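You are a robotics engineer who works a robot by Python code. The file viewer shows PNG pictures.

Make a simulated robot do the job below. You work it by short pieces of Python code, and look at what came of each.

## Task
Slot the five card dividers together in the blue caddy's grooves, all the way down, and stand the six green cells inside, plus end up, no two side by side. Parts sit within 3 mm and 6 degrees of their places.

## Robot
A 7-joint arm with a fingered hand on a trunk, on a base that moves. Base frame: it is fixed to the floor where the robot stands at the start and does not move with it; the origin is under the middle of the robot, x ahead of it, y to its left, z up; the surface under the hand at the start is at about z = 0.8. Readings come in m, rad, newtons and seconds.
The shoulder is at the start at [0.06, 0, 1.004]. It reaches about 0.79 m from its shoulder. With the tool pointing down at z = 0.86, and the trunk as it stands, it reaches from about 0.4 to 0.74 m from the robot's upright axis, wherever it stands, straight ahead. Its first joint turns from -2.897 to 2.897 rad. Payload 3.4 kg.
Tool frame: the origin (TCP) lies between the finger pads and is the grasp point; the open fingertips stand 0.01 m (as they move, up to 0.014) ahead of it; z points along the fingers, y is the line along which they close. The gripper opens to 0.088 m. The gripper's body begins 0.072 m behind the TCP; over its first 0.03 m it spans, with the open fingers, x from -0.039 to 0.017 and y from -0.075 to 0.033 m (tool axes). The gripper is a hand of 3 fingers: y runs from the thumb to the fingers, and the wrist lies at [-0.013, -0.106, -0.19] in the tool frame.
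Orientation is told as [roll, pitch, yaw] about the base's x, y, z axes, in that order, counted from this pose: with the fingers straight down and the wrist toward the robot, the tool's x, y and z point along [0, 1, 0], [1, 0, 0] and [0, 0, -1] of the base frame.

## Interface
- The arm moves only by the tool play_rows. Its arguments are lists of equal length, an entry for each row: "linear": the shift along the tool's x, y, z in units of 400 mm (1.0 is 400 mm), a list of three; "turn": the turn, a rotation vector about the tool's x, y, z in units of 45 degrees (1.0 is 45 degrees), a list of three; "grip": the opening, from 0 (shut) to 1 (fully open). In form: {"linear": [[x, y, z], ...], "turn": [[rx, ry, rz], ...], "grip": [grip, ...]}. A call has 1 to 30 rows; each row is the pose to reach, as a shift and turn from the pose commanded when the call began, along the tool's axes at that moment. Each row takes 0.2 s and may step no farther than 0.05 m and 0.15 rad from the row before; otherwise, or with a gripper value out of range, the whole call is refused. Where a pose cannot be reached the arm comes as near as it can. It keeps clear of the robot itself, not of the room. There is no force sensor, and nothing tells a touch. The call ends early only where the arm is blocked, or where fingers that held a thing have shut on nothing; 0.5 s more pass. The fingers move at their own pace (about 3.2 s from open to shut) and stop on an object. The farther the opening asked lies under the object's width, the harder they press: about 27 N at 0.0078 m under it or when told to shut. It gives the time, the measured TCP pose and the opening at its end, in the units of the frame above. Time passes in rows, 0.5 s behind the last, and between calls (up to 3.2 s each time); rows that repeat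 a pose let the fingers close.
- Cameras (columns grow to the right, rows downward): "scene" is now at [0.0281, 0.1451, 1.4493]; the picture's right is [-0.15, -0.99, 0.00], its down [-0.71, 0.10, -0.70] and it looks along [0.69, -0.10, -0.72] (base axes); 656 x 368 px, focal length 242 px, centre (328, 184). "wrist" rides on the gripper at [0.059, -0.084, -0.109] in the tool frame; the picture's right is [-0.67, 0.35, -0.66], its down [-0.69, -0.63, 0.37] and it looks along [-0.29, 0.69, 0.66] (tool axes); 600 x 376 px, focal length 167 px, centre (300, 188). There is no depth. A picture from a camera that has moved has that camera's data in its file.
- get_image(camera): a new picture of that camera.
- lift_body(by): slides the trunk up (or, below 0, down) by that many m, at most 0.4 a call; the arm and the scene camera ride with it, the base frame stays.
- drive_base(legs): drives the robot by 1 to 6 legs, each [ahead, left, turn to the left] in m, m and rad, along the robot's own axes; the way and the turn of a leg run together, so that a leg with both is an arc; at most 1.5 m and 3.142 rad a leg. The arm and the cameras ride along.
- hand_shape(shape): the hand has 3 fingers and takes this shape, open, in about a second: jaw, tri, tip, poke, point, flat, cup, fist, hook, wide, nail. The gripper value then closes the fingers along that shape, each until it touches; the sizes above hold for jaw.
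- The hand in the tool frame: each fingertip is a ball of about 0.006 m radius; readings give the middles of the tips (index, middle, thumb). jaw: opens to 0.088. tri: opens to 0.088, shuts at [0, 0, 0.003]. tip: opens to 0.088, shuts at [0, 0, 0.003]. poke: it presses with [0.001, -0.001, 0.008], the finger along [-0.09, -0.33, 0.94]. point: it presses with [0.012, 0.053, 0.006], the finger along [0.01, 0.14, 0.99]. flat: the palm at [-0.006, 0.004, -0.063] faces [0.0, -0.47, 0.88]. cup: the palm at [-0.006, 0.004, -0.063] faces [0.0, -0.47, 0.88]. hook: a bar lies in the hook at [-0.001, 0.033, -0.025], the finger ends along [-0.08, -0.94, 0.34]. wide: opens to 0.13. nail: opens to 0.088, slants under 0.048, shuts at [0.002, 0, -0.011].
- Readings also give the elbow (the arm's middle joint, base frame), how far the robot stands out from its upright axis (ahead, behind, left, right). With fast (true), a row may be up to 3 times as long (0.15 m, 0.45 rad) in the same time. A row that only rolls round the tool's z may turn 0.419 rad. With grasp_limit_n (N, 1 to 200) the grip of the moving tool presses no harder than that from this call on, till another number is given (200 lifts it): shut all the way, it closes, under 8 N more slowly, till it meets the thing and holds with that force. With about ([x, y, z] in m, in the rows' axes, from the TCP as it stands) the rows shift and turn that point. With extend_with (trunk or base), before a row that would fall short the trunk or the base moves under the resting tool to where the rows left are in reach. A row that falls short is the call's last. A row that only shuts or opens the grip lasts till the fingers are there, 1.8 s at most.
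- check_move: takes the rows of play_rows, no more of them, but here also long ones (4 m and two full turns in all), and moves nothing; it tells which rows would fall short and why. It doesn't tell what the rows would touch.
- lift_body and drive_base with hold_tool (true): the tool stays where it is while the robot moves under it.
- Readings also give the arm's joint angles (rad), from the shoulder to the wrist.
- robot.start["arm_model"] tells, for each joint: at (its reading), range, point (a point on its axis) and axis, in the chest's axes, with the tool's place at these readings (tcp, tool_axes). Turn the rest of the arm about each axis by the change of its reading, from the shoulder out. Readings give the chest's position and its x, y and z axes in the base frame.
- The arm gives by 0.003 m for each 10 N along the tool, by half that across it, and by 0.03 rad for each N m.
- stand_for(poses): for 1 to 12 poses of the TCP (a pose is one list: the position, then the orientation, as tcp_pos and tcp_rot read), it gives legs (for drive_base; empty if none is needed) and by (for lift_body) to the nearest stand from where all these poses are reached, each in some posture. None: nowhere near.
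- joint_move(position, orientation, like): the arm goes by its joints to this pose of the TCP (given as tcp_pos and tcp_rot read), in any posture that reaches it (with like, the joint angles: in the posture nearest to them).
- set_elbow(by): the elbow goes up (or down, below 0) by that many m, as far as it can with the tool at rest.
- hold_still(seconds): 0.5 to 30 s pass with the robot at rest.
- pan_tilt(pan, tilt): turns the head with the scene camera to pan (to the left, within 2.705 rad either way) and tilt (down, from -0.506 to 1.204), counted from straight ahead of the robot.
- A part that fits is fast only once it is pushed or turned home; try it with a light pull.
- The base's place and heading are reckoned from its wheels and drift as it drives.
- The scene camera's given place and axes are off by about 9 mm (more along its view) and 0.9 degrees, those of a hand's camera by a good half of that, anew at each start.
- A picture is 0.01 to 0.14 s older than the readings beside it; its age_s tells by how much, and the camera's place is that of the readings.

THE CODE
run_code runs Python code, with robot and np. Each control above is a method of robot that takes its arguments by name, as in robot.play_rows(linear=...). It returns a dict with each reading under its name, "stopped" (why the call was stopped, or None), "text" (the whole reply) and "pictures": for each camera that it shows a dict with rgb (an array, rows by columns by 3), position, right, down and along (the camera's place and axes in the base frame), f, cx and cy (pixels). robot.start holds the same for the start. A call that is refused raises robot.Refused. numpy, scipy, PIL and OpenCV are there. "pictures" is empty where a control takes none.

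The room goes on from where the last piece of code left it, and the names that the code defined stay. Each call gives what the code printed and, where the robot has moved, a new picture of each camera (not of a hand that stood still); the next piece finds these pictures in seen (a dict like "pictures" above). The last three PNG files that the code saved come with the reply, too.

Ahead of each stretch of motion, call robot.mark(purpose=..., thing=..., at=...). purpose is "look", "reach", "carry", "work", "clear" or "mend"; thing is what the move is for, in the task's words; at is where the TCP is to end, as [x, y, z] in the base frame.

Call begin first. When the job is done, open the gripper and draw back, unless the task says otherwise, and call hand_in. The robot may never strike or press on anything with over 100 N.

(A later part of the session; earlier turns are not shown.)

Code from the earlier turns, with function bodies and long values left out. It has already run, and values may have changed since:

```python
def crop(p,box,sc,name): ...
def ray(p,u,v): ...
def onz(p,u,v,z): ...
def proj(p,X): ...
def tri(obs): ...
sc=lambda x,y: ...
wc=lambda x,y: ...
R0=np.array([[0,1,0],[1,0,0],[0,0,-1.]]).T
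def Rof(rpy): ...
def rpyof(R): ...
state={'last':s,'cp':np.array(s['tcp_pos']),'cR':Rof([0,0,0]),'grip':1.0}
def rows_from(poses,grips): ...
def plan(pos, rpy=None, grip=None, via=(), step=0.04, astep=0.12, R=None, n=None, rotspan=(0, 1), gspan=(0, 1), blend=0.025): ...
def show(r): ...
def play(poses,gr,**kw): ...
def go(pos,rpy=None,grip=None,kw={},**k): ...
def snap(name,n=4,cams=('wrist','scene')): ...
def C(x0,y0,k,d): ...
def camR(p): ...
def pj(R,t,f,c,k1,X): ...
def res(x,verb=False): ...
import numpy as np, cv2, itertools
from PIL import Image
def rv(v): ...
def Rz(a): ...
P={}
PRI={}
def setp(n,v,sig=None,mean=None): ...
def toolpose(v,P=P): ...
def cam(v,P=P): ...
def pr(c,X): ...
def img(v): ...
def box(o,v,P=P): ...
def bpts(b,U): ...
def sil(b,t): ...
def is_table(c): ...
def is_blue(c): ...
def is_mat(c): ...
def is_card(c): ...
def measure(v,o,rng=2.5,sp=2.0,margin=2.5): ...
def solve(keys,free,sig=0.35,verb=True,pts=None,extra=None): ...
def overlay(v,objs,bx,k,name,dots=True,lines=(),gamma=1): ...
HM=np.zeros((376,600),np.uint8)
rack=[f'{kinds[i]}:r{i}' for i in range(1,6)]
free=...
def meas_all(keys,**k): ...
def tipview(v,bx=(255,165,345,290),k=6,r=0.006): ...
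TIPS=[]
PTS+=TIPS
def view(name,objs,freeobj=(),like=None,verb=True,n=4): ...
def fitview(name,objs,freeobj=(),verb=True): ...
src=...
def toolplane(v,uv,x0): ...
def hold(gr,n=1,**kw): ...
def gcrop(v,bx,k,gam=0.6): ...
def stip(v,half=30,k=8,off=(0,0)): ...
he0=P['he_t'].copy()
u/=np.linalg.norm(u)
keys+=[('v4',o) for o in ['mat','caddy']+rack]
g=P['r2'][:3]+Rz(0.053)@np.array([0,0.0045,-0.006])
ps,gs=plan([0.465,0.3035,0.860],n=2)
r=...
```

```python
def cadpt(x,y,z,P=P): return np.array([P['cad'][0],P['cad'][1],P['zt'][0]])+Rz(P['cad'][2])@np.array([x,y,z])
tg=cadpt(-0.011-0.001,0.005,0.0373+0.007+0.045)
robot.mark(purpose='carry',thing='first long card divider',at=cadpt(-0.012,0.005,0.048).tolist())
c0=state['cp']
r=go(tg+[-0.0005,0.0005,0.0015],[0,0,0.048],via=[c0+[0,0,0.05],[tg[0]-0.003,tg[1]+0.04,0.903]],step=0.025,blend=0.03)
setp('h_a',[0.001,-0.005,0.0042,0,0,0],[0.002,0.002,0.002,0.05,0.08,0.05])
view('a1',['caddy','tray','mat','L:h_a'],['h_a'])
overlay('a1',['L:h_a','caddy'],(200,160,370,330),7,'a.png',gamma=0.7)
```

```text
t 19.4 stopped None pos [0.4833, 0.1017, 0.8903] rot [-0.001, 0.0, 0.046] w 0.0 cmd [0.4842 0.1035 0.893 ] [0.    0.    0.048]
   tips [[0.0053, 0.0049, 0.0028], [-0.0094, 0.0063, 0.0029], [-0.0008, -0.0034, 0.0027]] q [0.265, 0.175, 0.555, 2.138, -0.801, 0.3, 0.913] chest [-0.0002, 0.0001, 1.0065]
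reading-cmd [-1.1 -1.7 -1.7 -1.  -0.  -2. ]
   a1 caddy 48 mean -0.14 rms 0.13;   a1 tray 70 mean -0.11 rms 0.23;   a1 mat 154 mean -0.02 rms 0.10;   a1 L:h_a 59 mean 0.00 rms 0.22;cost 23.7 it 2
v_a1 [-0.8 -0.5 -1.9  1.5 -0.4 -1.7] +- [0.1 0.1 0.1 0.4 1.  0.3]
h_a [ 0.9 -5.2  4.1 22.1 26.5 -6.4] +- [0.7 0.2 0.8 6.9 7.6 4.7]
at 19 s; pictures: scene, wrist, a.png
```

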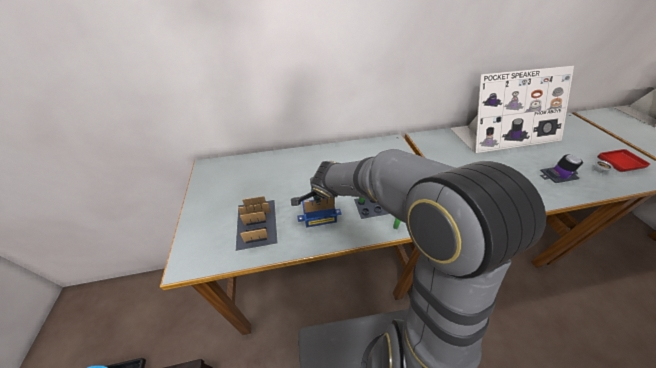

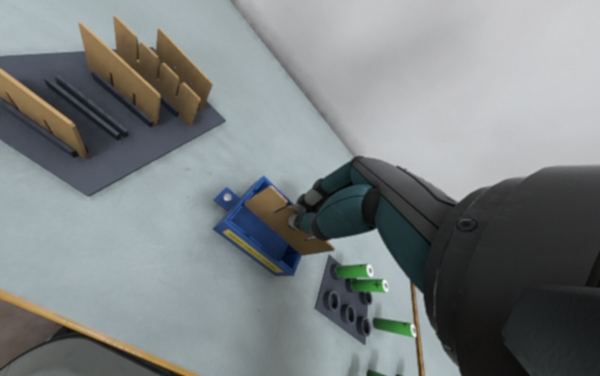

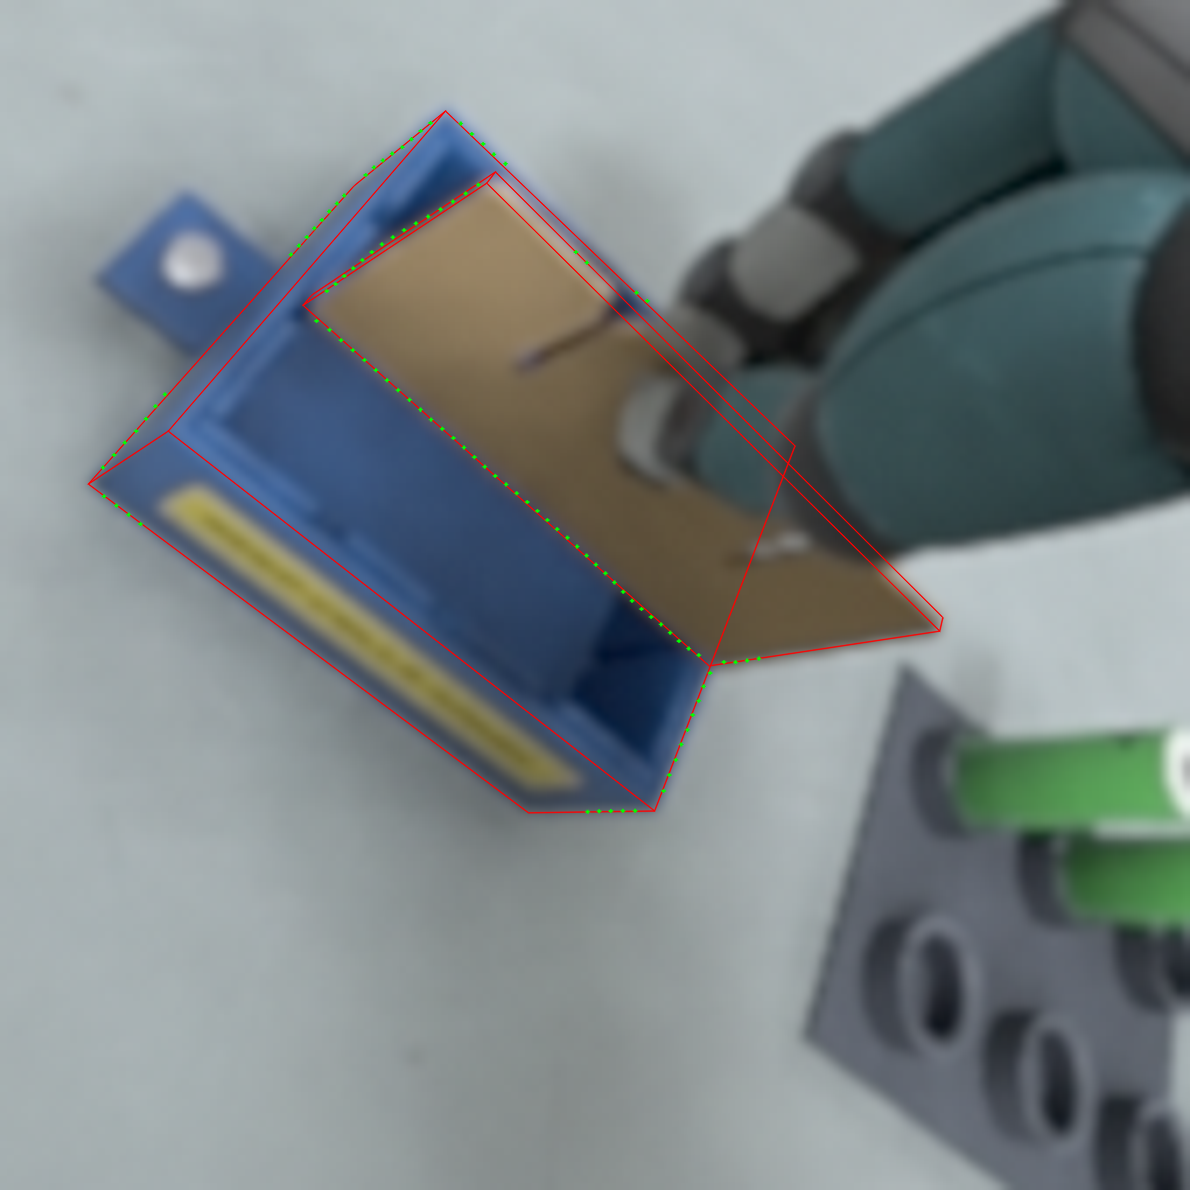

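```python
def is_table(c): return (c[1]>70)&(-6<c[1]-c[0]<24)&(-14<c[2]-c[1]<(12 if c[1]>110 else 7))
keys+=[('a1',o) for o in ['caddy','tray','mat','L:h_a','K:r1','L:r4','K:r5']]+[('v10',o) for o in ['caddy','mat','K:r1','L:r4','K:r5']];free+=['v_a1','h_a','v_v10']
PRI['h_a']=(np.array([0.001,-0.005,0.0042,0,0,0]),np.array([0.001,0.002,0.001,0.05,0.08,0.05]))
for it in range(2): meas_all(keys,rng=2);solve(keys,free,verb=False)
def pp(*ns):
    for n in ns: print(n,(P[n]*1e3).round(1).tolist())
pp('he_t','he_r','zt','cad','cadD','cardD','mat','h_a','v_a1','r1','r4','r5')
def rect(v,O,ex,ey,xr,yr,res=0.0001,gam=0.7):
    xs=np.arange(xr[0],xr[1],res)+res/2;ys=np.arange(yr[0],yr[1],res)+res/2
    X=O+xs[None,:,None]*ex+ys[:,None,None]*ey;U=(pr(cam(v),X)-0.5).astype(np.float32)
    im=cv2.remap(img(v),U[...,0],U[...,1],cv2.INTER_CUBIC);return (255*(np.clip(im,0,255)/255)**gam).astype(np.uint8)
def top(v,z,res=0.0001,gam=0.7,grid=True):
    R=Rz(P['cad'][2]);im=rect(v,cadpt(0,0,z),-R[:,1],-R[:,0],(-.06,.06),(-.045,.045),res,gam)
    f=lambda a:int(round(a/res))
    if grid:
        for y in(-.022,0,.022):
            for k in range(0,im.shape[0],12): im[k:k+3,f(.06+y)]=(255,0,0)
        for x in(-.011,.011):
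            for k in range(0,im.shape[1],12): im[f(.045+x),k:k+3]=(255,0,0)
    return im
Image.fromarray(top('v1',P['cadD'][2])).save('a.png');Image.fromarray(top('a1',P['cadD'][2])).save('b.png')
overlay('a1',['L:h_a'],(230,175,345,265),7,'t1.png',gamma=0.7);overlay('v10',['L:h_a'],(230,175,345,265),7,'t2.png',gamma=0.7)
Image.fromarray(np.hstack([np.array(Image.open(f)) for f in('t1.png','t2.png')])).save('c.png')
import os;os.remove('t1.png');os.remove('t2.png')
def incad(o,v):
    b=box(o,v);R=Rz(P['cad'][2]);O=cadpt(0,0,0)
    d={n:((bpts(b,np.array(U))-O)@R*1e3).round(1).tolist() for n,U in dict(botL=(.5,1,0),botR=(.5,0,0),topL=(.5,1,1),topR=(.5,0,1)).items()}
    print(o,v,d)
incad('L:h_a','a1')
```

```text
he_t [3.4, -5.0, -6.9]
he_r [-6.4, -12.6, -0.8]
zt [802.2]
cad [497.0, 98.3, 48.2]
cadD [75.9, 98.5, 37.3]
cardD [92.3, 69.8, 49.0, 2.3]
mat [497.1, 298.4, 49.3, 169.4, 119.7, 2.5]
h_a [0.9, -5.1, 4.1, 23.3, 27.5, -6.0]
v_a1 [-0.8, -0.8, -1.9, 1.9, -0.5, -1.8]
r1 [433.6, 295.3, 853.7, -0.7, 4.7, 52.2]
r4 [529.6, 300.0, 853.5, -1.5, -6.1, 51.1]
r5 [560.9, 301.0, 853.9, -3.7, 10.9, 35.9]
L:h_a a1 {'botL': [-13.4, 47.2, 45.3], 'botR': [-14.2, -45.0, 43.0], 'topL': [-12.1, 46.0, 94.2], 'topR': [-12.9, -46.3, 91.9]}
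at 19 s; pictures: a.png, b.png, c.png
```

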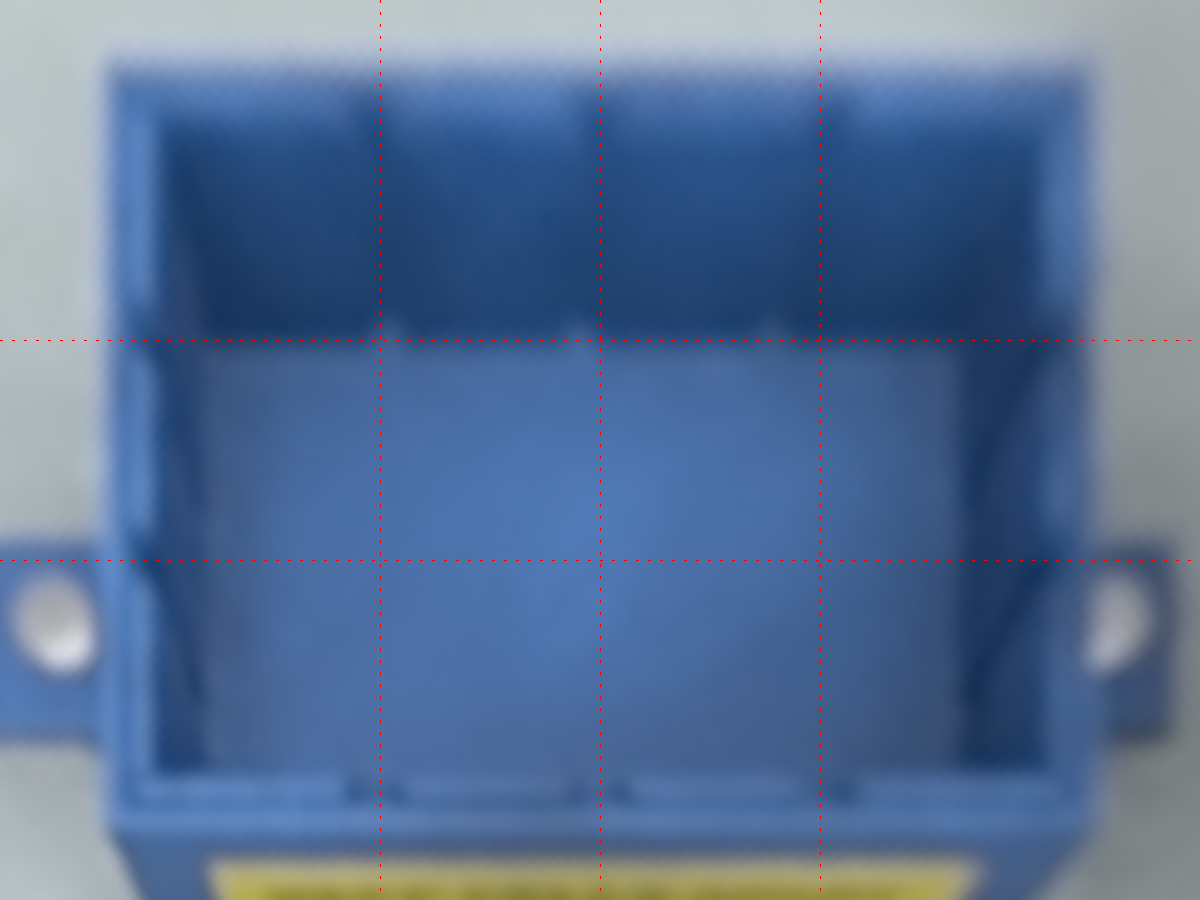

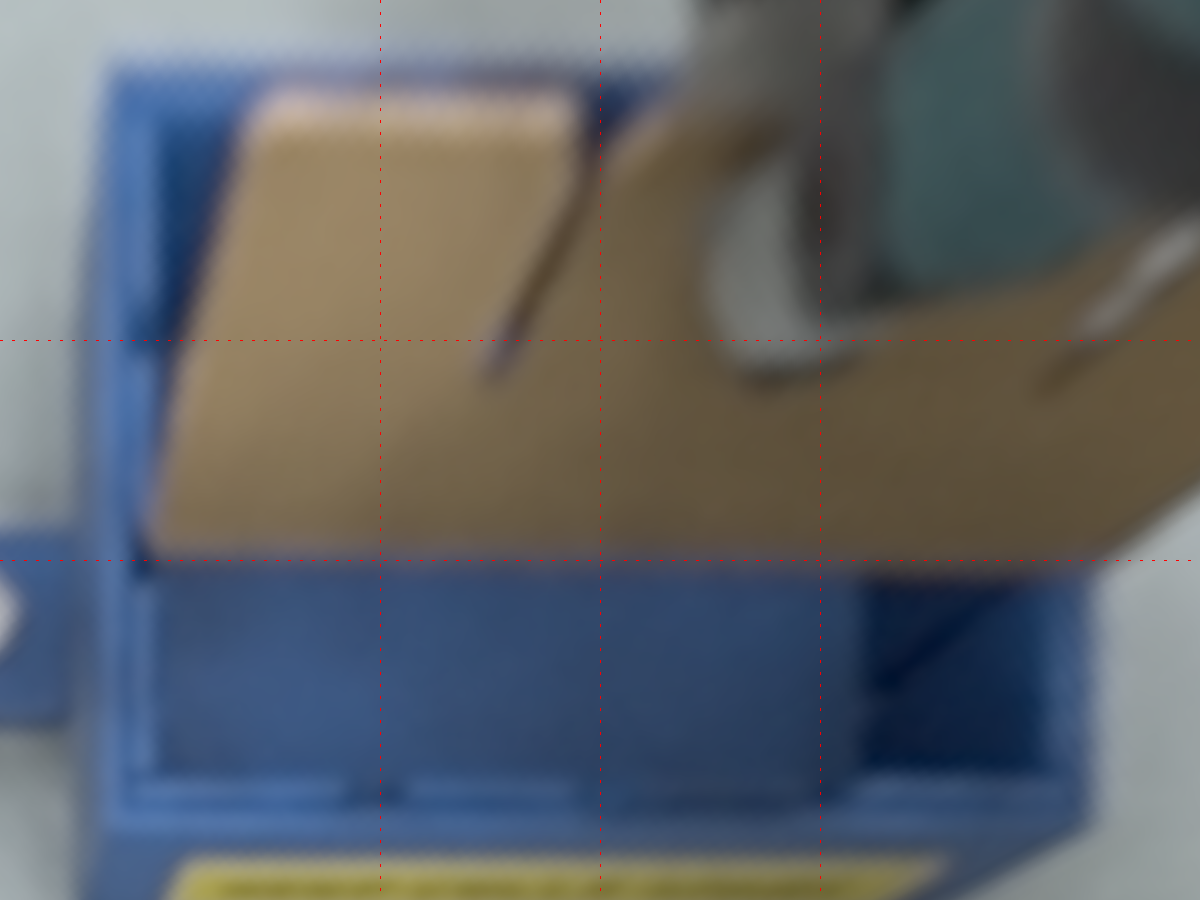

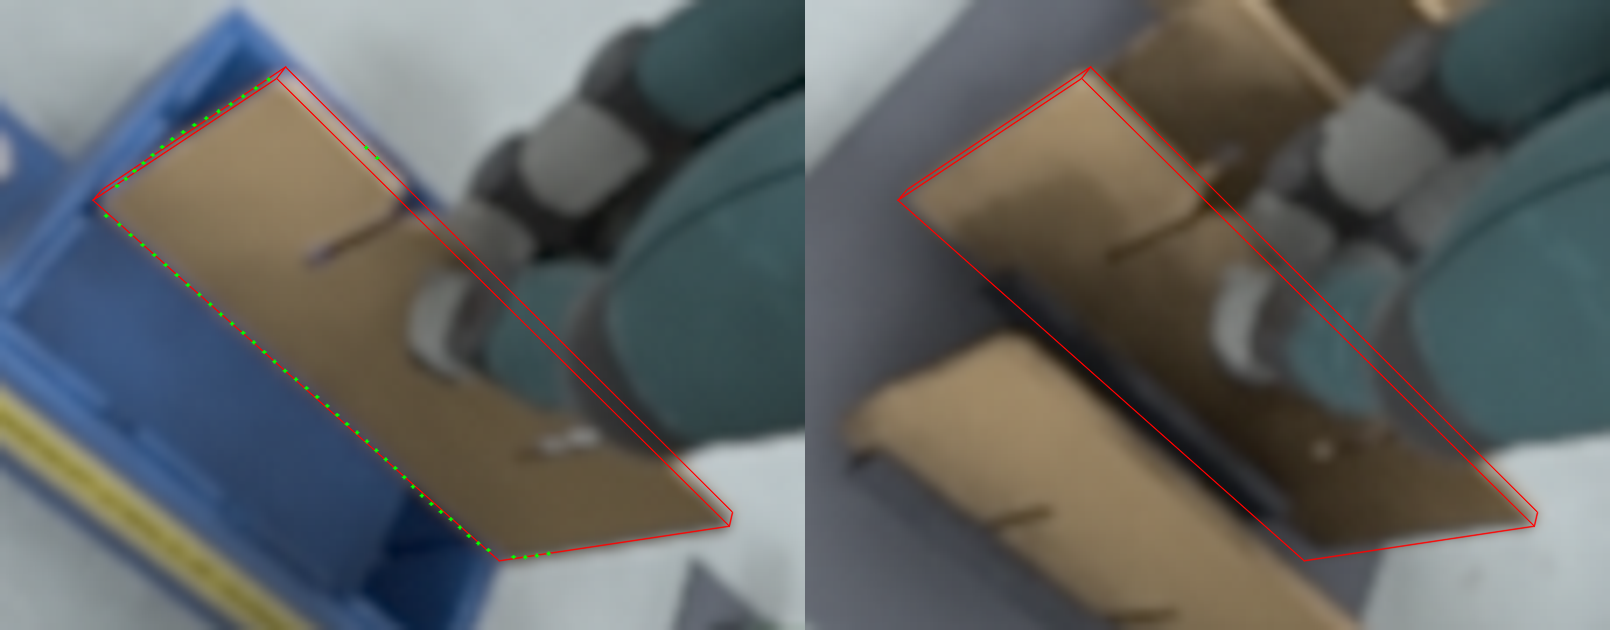

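```python
src=src.replace("dg[i]<2: continue","dg[i]<(0.9 if ':' in o else 2): continue").replace("[-.022,0,.022]","[-.0227,0,.0227]")
src=src.replace("            w=np.clip(dg[i-8","""            if ':' in o and U[2]<.99:
                dg=gaussian_filter1d(pf@(co-ci),2,order=1);i=i-3+np.argmax(dg[i-3:i+4])
            w=np.clip(dg[i-8""")
exec(src[src.index('def measure('):src.index('M={};')])
PITCH=0.0227
for it in range(2): meas_all(keys,rng=2);solve(keys,free,verb=False)
pp('he_t','he_r','zt','cad','cadD','cardD','mat','h_a','v_a1','r1','r4','r5')
fitview('a1',['caddy','tray','mat','L:h_a'],['h_a'])
incad('L:h_a','a1')
overlay('a1',['L:h_a','caddy'],(200,160,370,330),7,'a.png',gamma=0.7)
b=box('L:h_a','a1');Image.fromarray(rect('a1',bpts(b,np.array([0,.5,1])),-b[1][:,1],-b[1][:,2],(-.055,.055),(-.008,.058))).save('b.png')
b=box('K:r1','v2');i1=rect('v2',bpts(b,np.array([0,.5,1])),-b[1][:,1],-b[1][:,2],(-.055,.055),(-.008,.058))
b=box('L:r2','v2');i2=rect('v2',bpts(b,np.array([0,.5,1])),-b[1][:,1],-b[1][:,2],(-.055,.055),(-.008,.058))
Image.fromarray(np.vstack([i1,i2])).save('c.png')
```

```text
he_t [3.3, -4.6, -6.5]
he_r [-6.4, -12.4, -1.1]
zt [801.9]
cad [497.3, 98.1, 48.3]
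cadD [75.9, 98.5, 37.3]
cardD [92.3, 69.5, 49.2, 2.4]
mat [497.5, 298.2, 49.4, 169.5, 119.7, 2.3]
h_a [0.8, -5.4, 4.4, 15.0, 23.1, -10.1]
v_a1 [-0.8, -0.9, -1.9, 1.9, -0.6, -1.7]
r1 [433.8, 295.0, 853.4, 0.0, 5.3, 52.9]
r4 [529.8, 299.8, 853.2, -1.5, -5.1, 49.9]
r5 [561.2, 301.3, 853.5, -1.9, -14.4, 42.7]
   a1 caddy 49 mean -0.10 rms 0.13;   a1 tray 70 mean -0.08 rms 0.22;   a1 mat 154 mean -0.01 rms 0.10;   a1 L:h_a 60 mean 0.00 rms 0.17;cost 19.3 it 1
v_a1 [-0.8 -0.8 -1.9  1.5 -0.3 -1.8] +- [0.1 0.1 0.1 0.4 1.  0.3]
h_a [  0.8  -5.4   4.4  15.   23.1 -10.1] +- [0.5 0.2 0.6 5.8 6.4 3.9]
L:h_a a1 {'botL': [-13.5, 46.8, 45.2], 'botR': [-14.6, -45.5, 43.7], 'topL': [-12.3, 46.0, 94.4], 'topR': [-13.5, -46.3, 92.9]}
at 19 s; pictures: a.png, b.png, c.png
```

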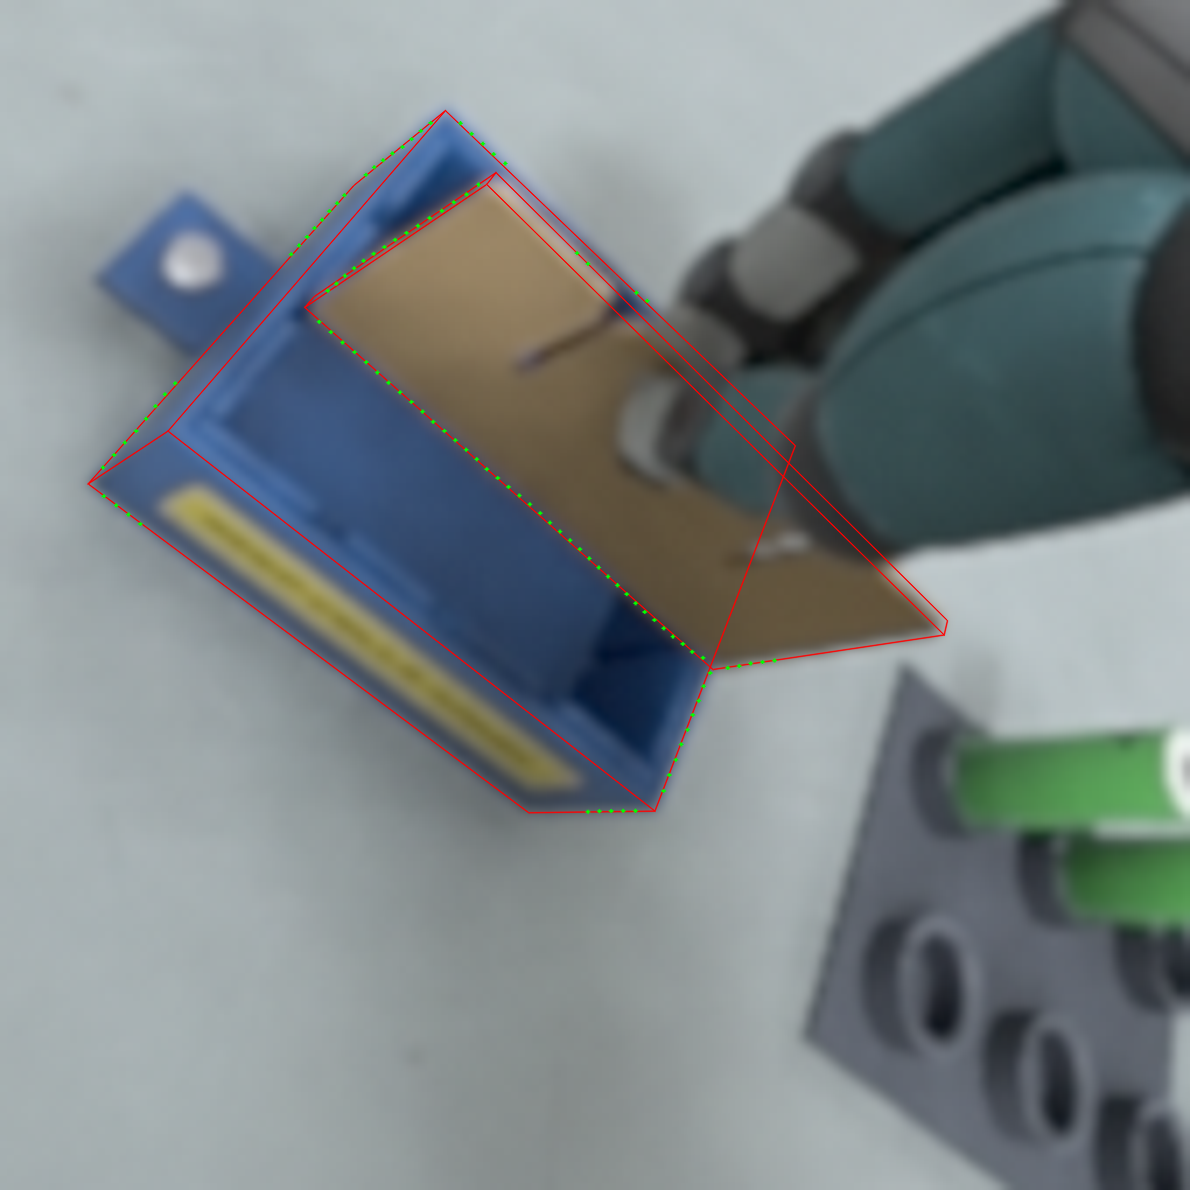

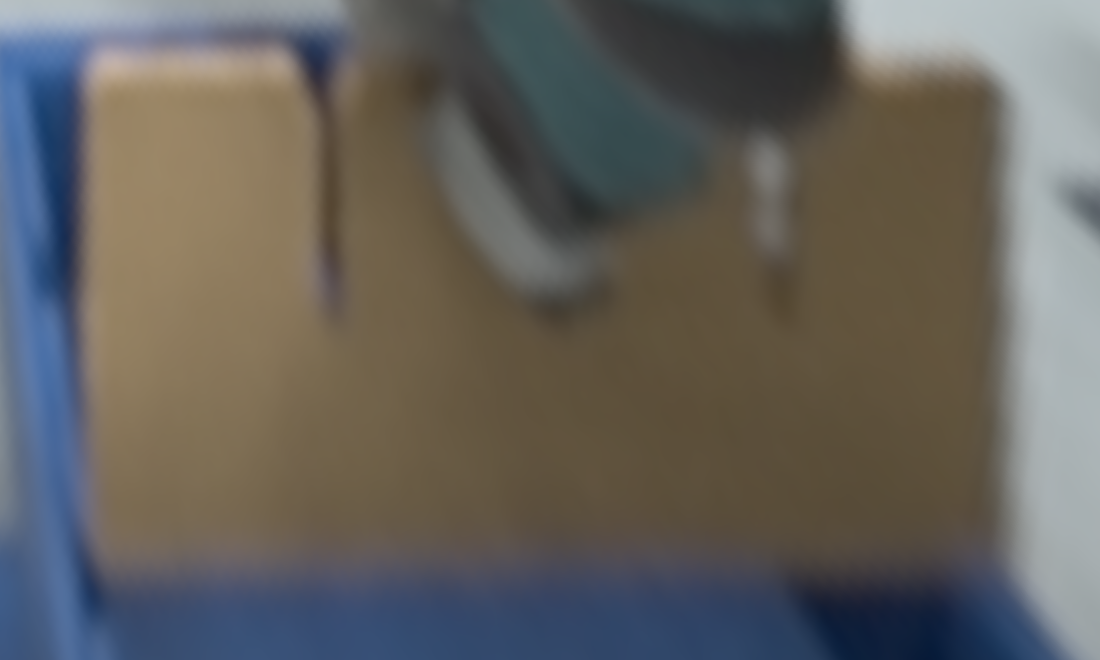

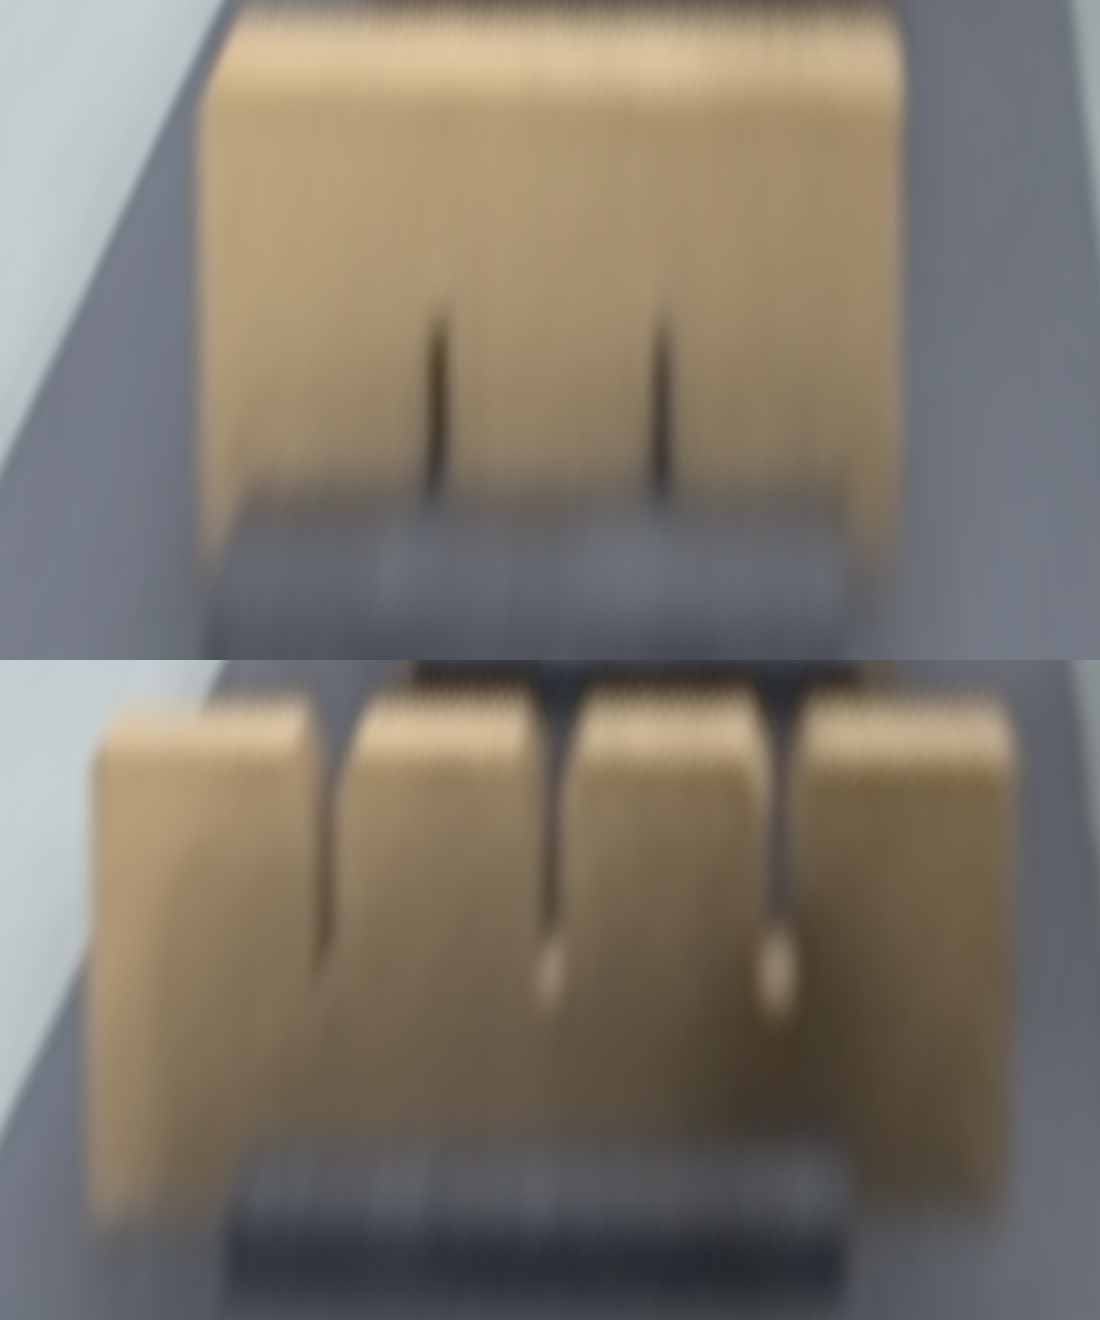

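```python
HMopen=HM.copy();HMshut=np.zeros((376,600),np.uint8)
cv2.fillPoly(HMshut,[np.array([(355,152),(420,170),(460,196),(520,170),(600,160),(600,376),(455,376),(420,295),(378,236),(325,243),(303,236),(286,228),(286,213),(295,200),(312,178)])],1)
src=src.replace("HM[int(u[1]),int(u[0])]","(HMshut if Vs[v]['r']['width']<0.006 else HMopen)[int(u[1]),int(u[0])]")
src=src.replace("            if ':' in o:\n                yy=","            if ':' in o:\n                if 0.001<U[2]<0.15: continue\n                yy=")
src=src.replace("(is_table(co) or is_mat(co) or is_blue(co))","(co[2]-co[0]>-3 and co[1]>28)")
exec(src[src.index('def measure('):src.index('M={};')])
fitview('a1',['caddy','tray','mat','L:h_a'],['h_a'])
incad('L:h_a','a1')
overlay('a1',['L:h_a','caddy'],(200,160,370,330),7,'a.png',gamma=0.7)
```

```text
a1 caddy 49 mean -0.10 rms 0.13;   a1 tray 75 mean -0.08 rms 0.22;   a1 mat 154 mean -0.01 rms 0.10;   a1 L:h_a 69 mean 0.01 rms 0.13;cost 18.7 it 1
v_a1 [-0.8 -0.8 -1.9  1.5 -0.3 -1.8] +- [0.1 0.1 0.1 0.4 1.  0.3]
h_a [ 0.7 -5.3  4.3 15.8 19.2 -7.4] +- [0.3 0.1 0.4 5.5 3.6 4.2]
L:h_a a1 {'botL': [-13.5, 46.9, 45.2], 'botR': [-14.4, -45.4, 43.6], 'topL': [-12.6, 46.1, 94.4], 'topR': [-13.5, -46.2, 92.8]}
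at 19 s; pictures: a.png
```

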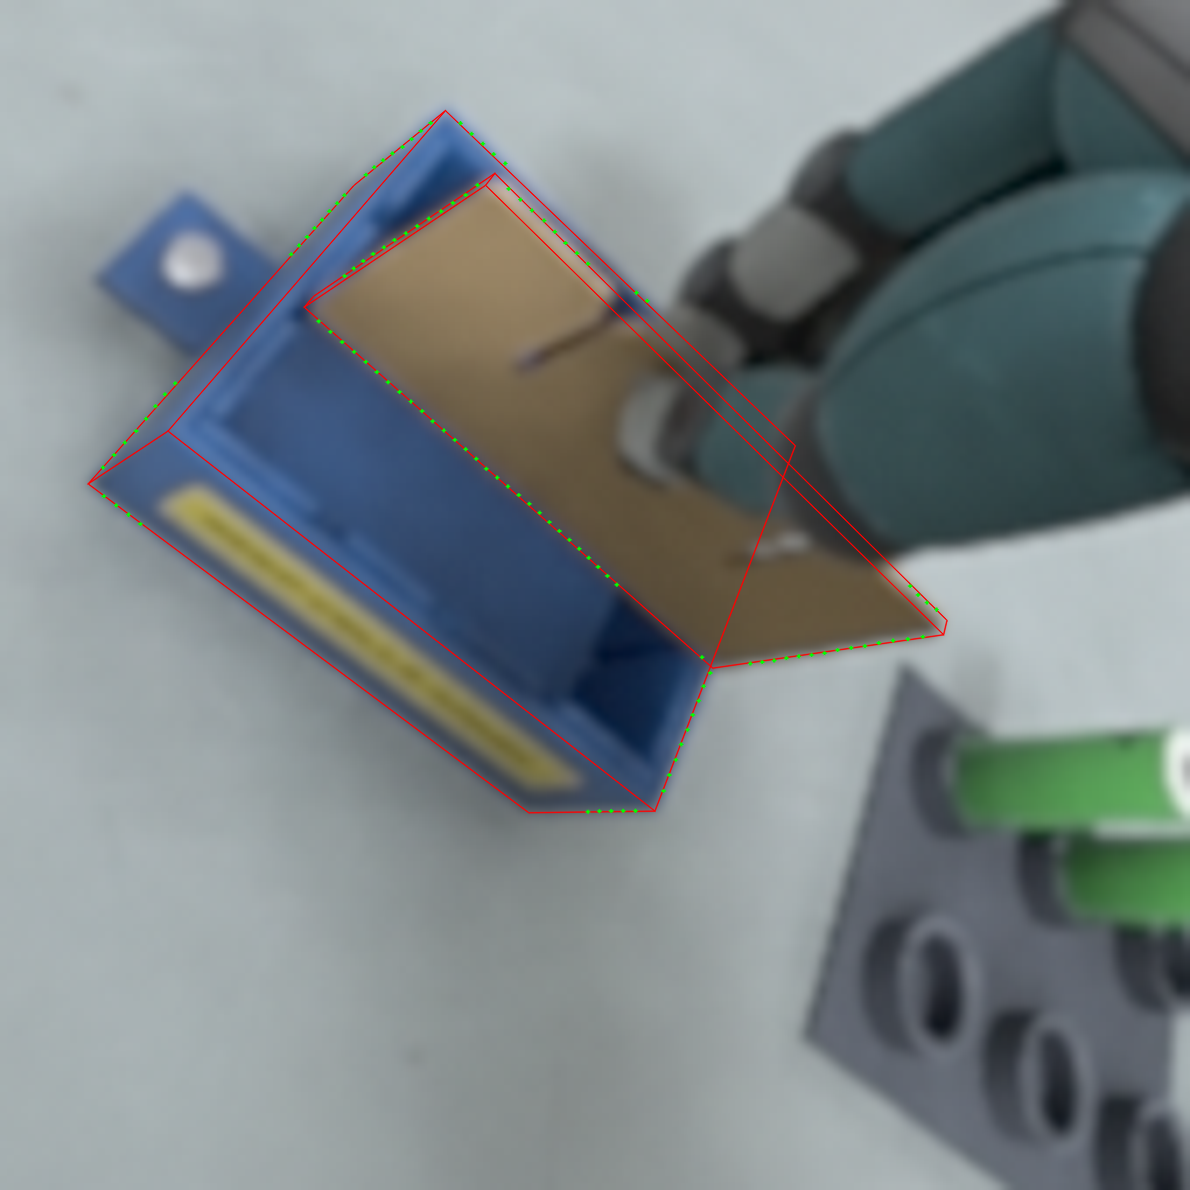

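```python
def want(h,cx,cy,zbot,yaw=0.0):
    Rc=Rz(P['cad'][2]+yaw);pc=cadpt(cx,cy,zbot+P['cardD'][2]);q=P[h]
    Rb=Rc@rv(q[3:]).T;return pc-Rb@q[:3],Rb@R0
def cmdfor(v,p,R):
    q=P['v_'+v];return p-q[:3],rv(q[3:]).T@R
p,R=cmdfor('a1',*want('h_a',-PITCH/2,0,0.0390))
go(p,R=R,n=3)
view('a2',['caddy','tray','mat','L:h_a'],['h_a']);incad('L:h_a','a2')
overlay('a2',['L:h_a','caddy'],(200,160,370,330),7,'a.png',gamma=0.7)
```

```text
t 20.4 stopped None pos [0.4854, 0.1033, 0.8871] rot [-0.015, -0.018, 0.059] w 0.0 cmd [0.4859 0.1036 0.8875] [-0.017 -0.019  0.058]
   tips [[0.0053, 0.0049, 0.0028], [-0.0058, 0.006, 0.0035], [-0.0008, -0.0034, 0.0027]] q [0.218, 0.183, 0.508, 2.147, -0.911, 0.283, 1.007] chest [-0.0001, 0.0001, 1.0065]
reading-cmd [-0.4 -1.5 -0.5  2.3  0.9  1.4]
   a2 caddy 66 mean -0.16 rms 0.13;   a2 tray 77 mean -0.07 rms 0.25;   a2 mat 147 mean -0.02 rms 0.11;   a2 L:h_a 61 mean 0.01 rms 0.19;cost 23.7 it 3
v_a2 [-0.3 -1.8 -1.1  2.5  2.3 -0.5] +- [0.1 0.1 0.1 0.4 1.  0.3]
h_a [ 1.  -5.   4.5 20.8 25.7 21.8] +- [0.3 0.1 0.5 5.6 3.8 4.4]
L:h_a a2 {'botL': [-12.5, 45.7, 40.3], 'botR': [-9.7, -46.5, 39.7], 'topL': [-12.0, 45.4, 89.4], 'topR': [-9.2, -46.8, 88.9]}
at 20 s; pictures: scene, wrist, a.png
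```

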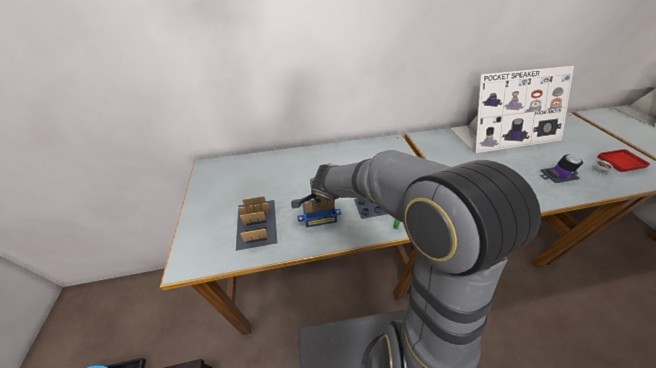

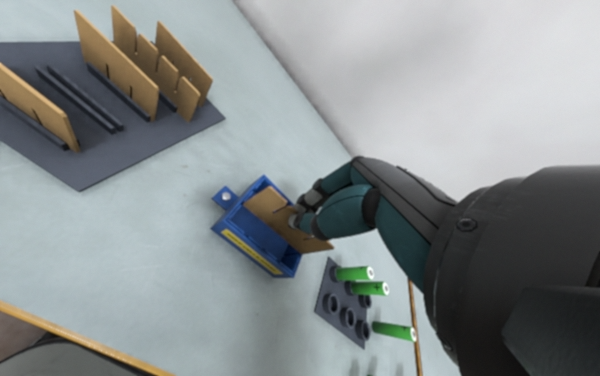

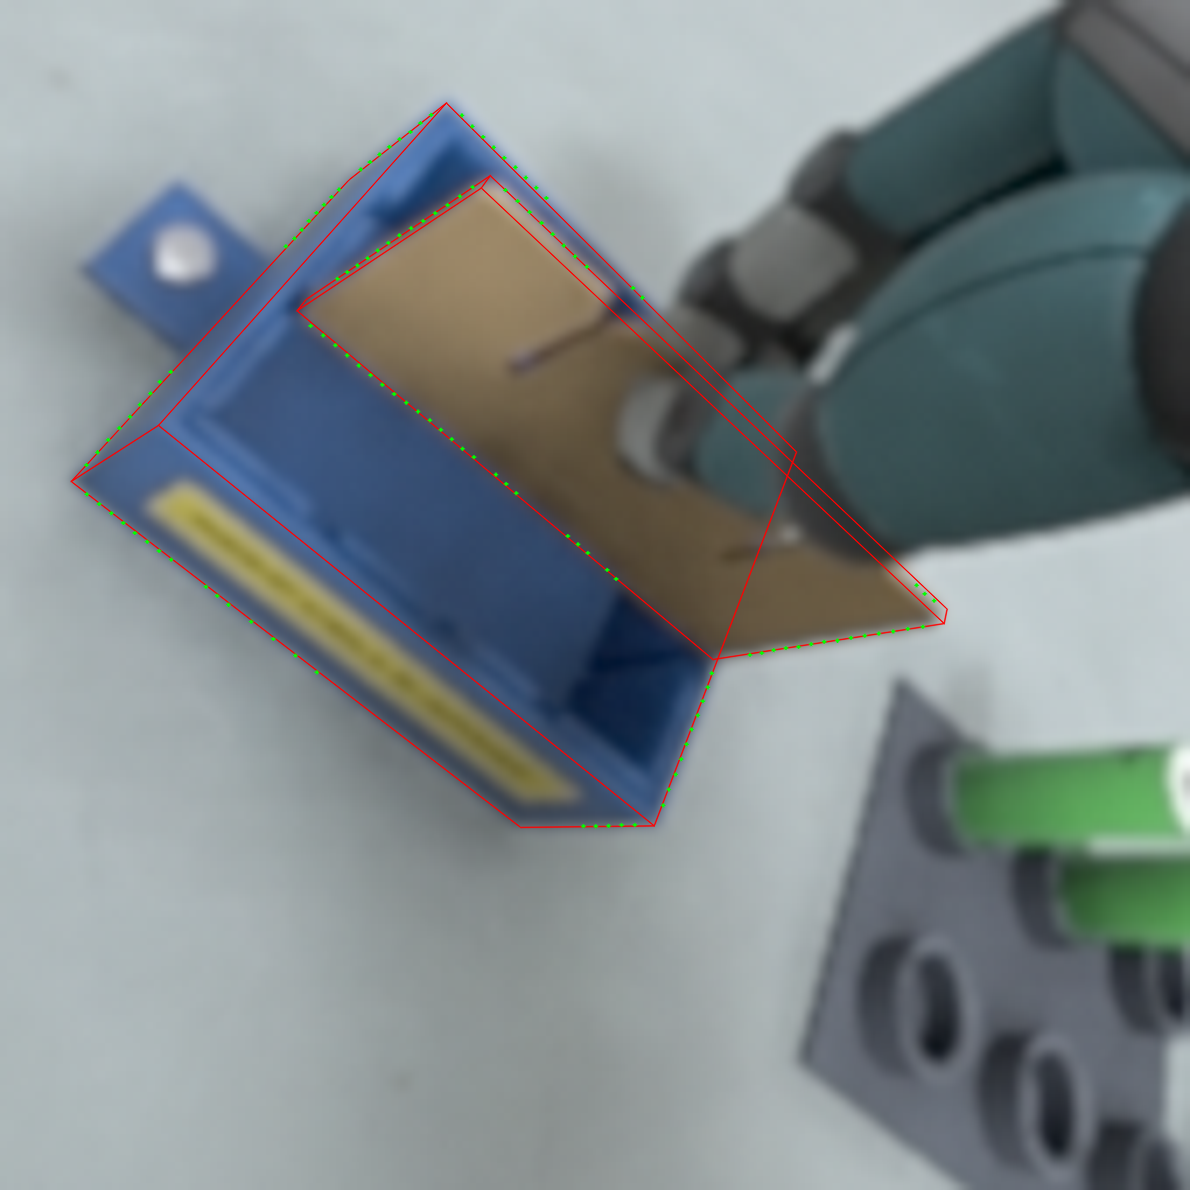

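```python
p1,R=cmdfor('a2',*want('h_a',-PITCH/2,0,0.0390));p2,_=cmdfor('a2',*want('h_a',-PITCH/2,0,0.030))
robot.mark(purpose='work',thing='first long card divider',at=want('h_a',-PITCH/2,0,0.003)[0].tolist())
play([(p1,R),(p1+(p2-p1)*0.25,R),(p1+(p2-p1)*0.6,R),(p2,R)],[0]*4)
view('a3',['caddy','tray','mat','L:h_a'],['h_a']);incad('L:h_a','a3')
overlay('a3',['L:h_a','caddy'],(200,160,370,330),7,'a.png',gamma=0.7)
```

```text
t 21.6 stopped None pos [0.4848, 0.1042, 0.8761] rot [-0.025, -0.026, 0.025] w 0.0 cmd [0.4853 0.1042 0.8775] [-0.023 -0.028  0.027]
   tips [[0.0053, 0.0049, 0.0028], [-0.0053, 0.0041, 0.0024], [-0.0008, -0.0034, 0.0027]] q [0.124, 0.208, 0.435, 2.155, -1.096, 0.293, 1.227] chest [-0.0002, 0.0001, 1.0065]
reading-cmd [-0.2  0.  -1.5 -1.9  2.1 -2.4]
   a3 caddy 77 mean -0.17 rms 0.13;   a3 tray 77 mean -0.08 rms 0.19;   a3 mat 136 mean -0.02 rms 0.10;   a3 L:h_a 42 mean 0.04 rms 0.19;cost 22.4 it 2
v_a3 [ 0.5 -0.6 -1.4 -2.3  2.6 -0.4] +- [0.1 0.1 0.1 0.3 0.9 0.3]
h_a [ 1.8 -5.3  4.  11.3 40.7  5. ] +- [0.4 0.2 0.5 6.6 5.5 5.1]
L:h_a a3 {'botL': [-9.6, 46.3, 28.7], 'botR': [-11.2, -46.0, 30.0], 'topL': [-8.9, 47.0, 77.8], 'topR': [-10.4, -45.3, 79.1]}
at 22 s; pictures: scene, wrist, a.png
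```

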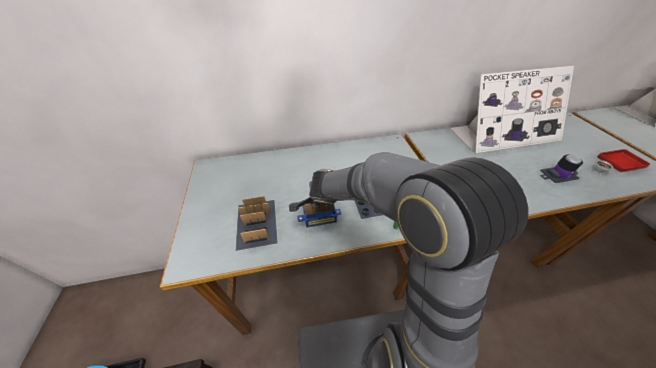

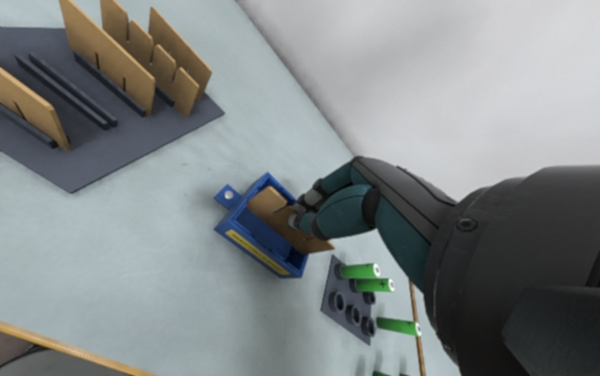

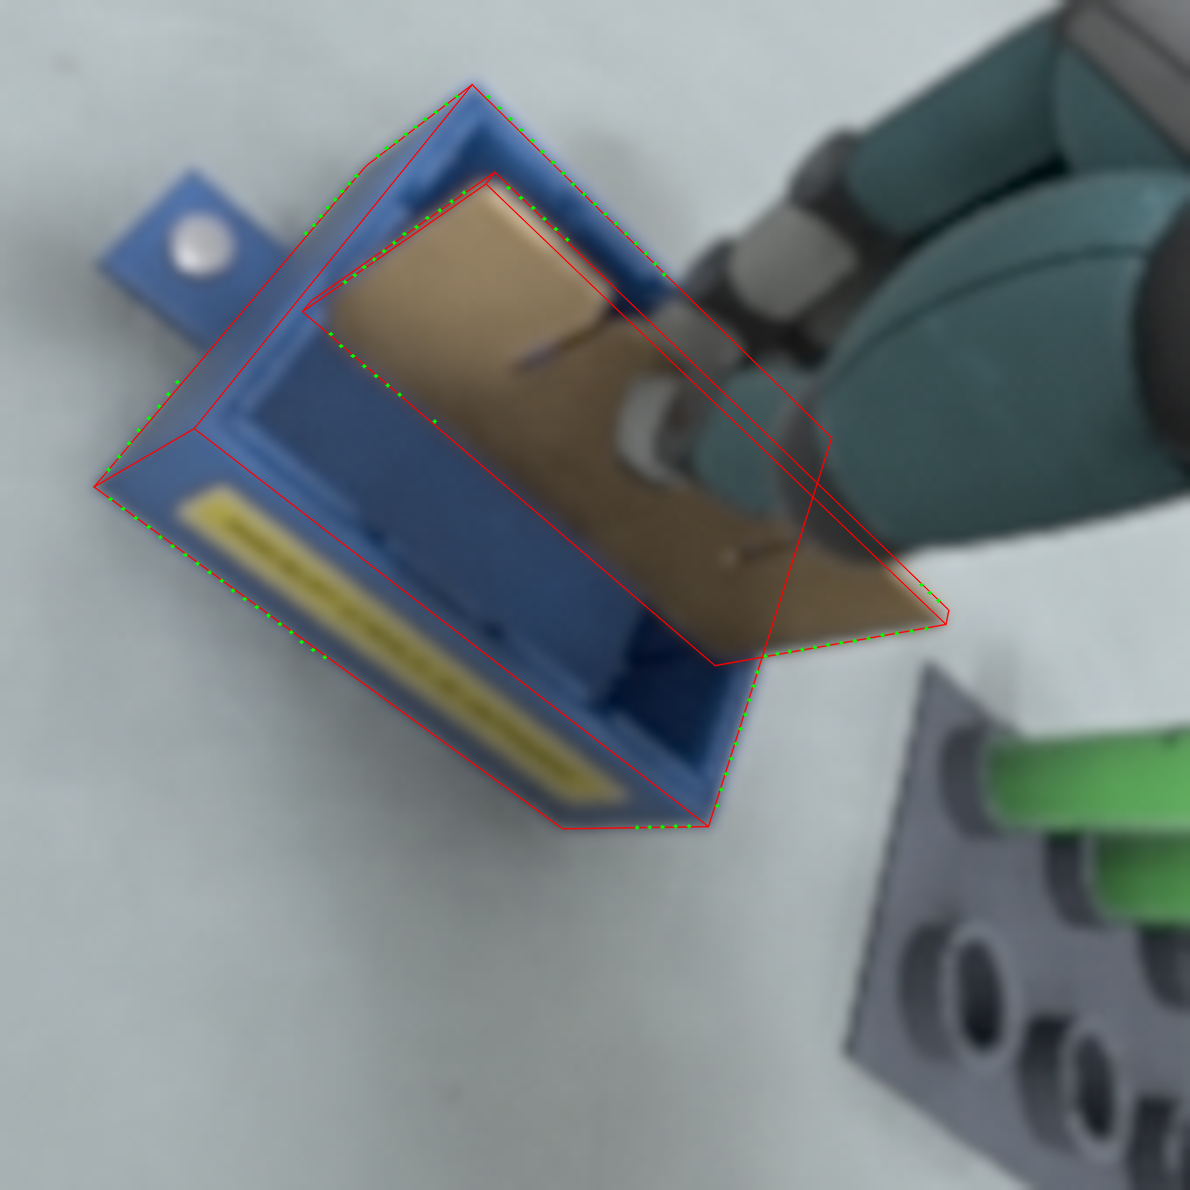

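```python
go(state['cp']+[-0.0007,0,-0.0275],n=6)
view('a4',['caddy','tray','mat','L:h_a'],['h_a']);incad('L:h_a','a4')
overlay('a4',['L:h_a','caddy'],(200,160,370,330),7,'a.png',gamma=0.7)
Image.fromarray(top('v1',0.0025)).save('b.png')
```

```text
t 23.2 stopped None pos [0.4854, 0.1031, 0.8487] rot [-0.028, -0.027, 0.028] w 0.0 cmd [0.4846 0.1042 0.85  ] [-0.023 -0.028  0.027]
   tips [[0.0065, 0.0057, 0.0031], [-0.0082, 0.0067, 0.0028], [-0.0008, -0.0034, 0.0027]] q [0.023, 0.274, 0.33, 2.173, -1.391, 0.26, 1.527] chest [-0.0001, 0.0001, 1.0065]
reading-cmd [ 1.  -0.8 -0.8 -4.9  1.   0.6]
   a4 caddy 81 mean -0.21 rms 0.15;   a4 tray 79 mean -0.08 rms 0.11;   a4 mat 116 mean -0.03 rms 0.08;   a4 L:h_a 14 mean 0.02 rms 0.15;cost 21.9 it 2
v_a4 [ 0.8 -0.8 -1.  -1.5  3.2  0.6] +- [0.1 0.1 0.1 0.5 0.9 0.3]
h_a [ 1.3 -5.7  4.2 22.6  7.  15.5] +- [ 0.6  0.3  0.7 14.7 63.3 11.9]
L:h_a a4 {'botL': [-9.5, 46.3, 2.2], 'botR': [-10.0, -46.0, 2.4], 'topL': [-10.4, 46.4, 51.4], 'topR': [-10.8, -45.9, 51.6]}
at 23 s; pictures: scene, wrist, a.png, b.png
```

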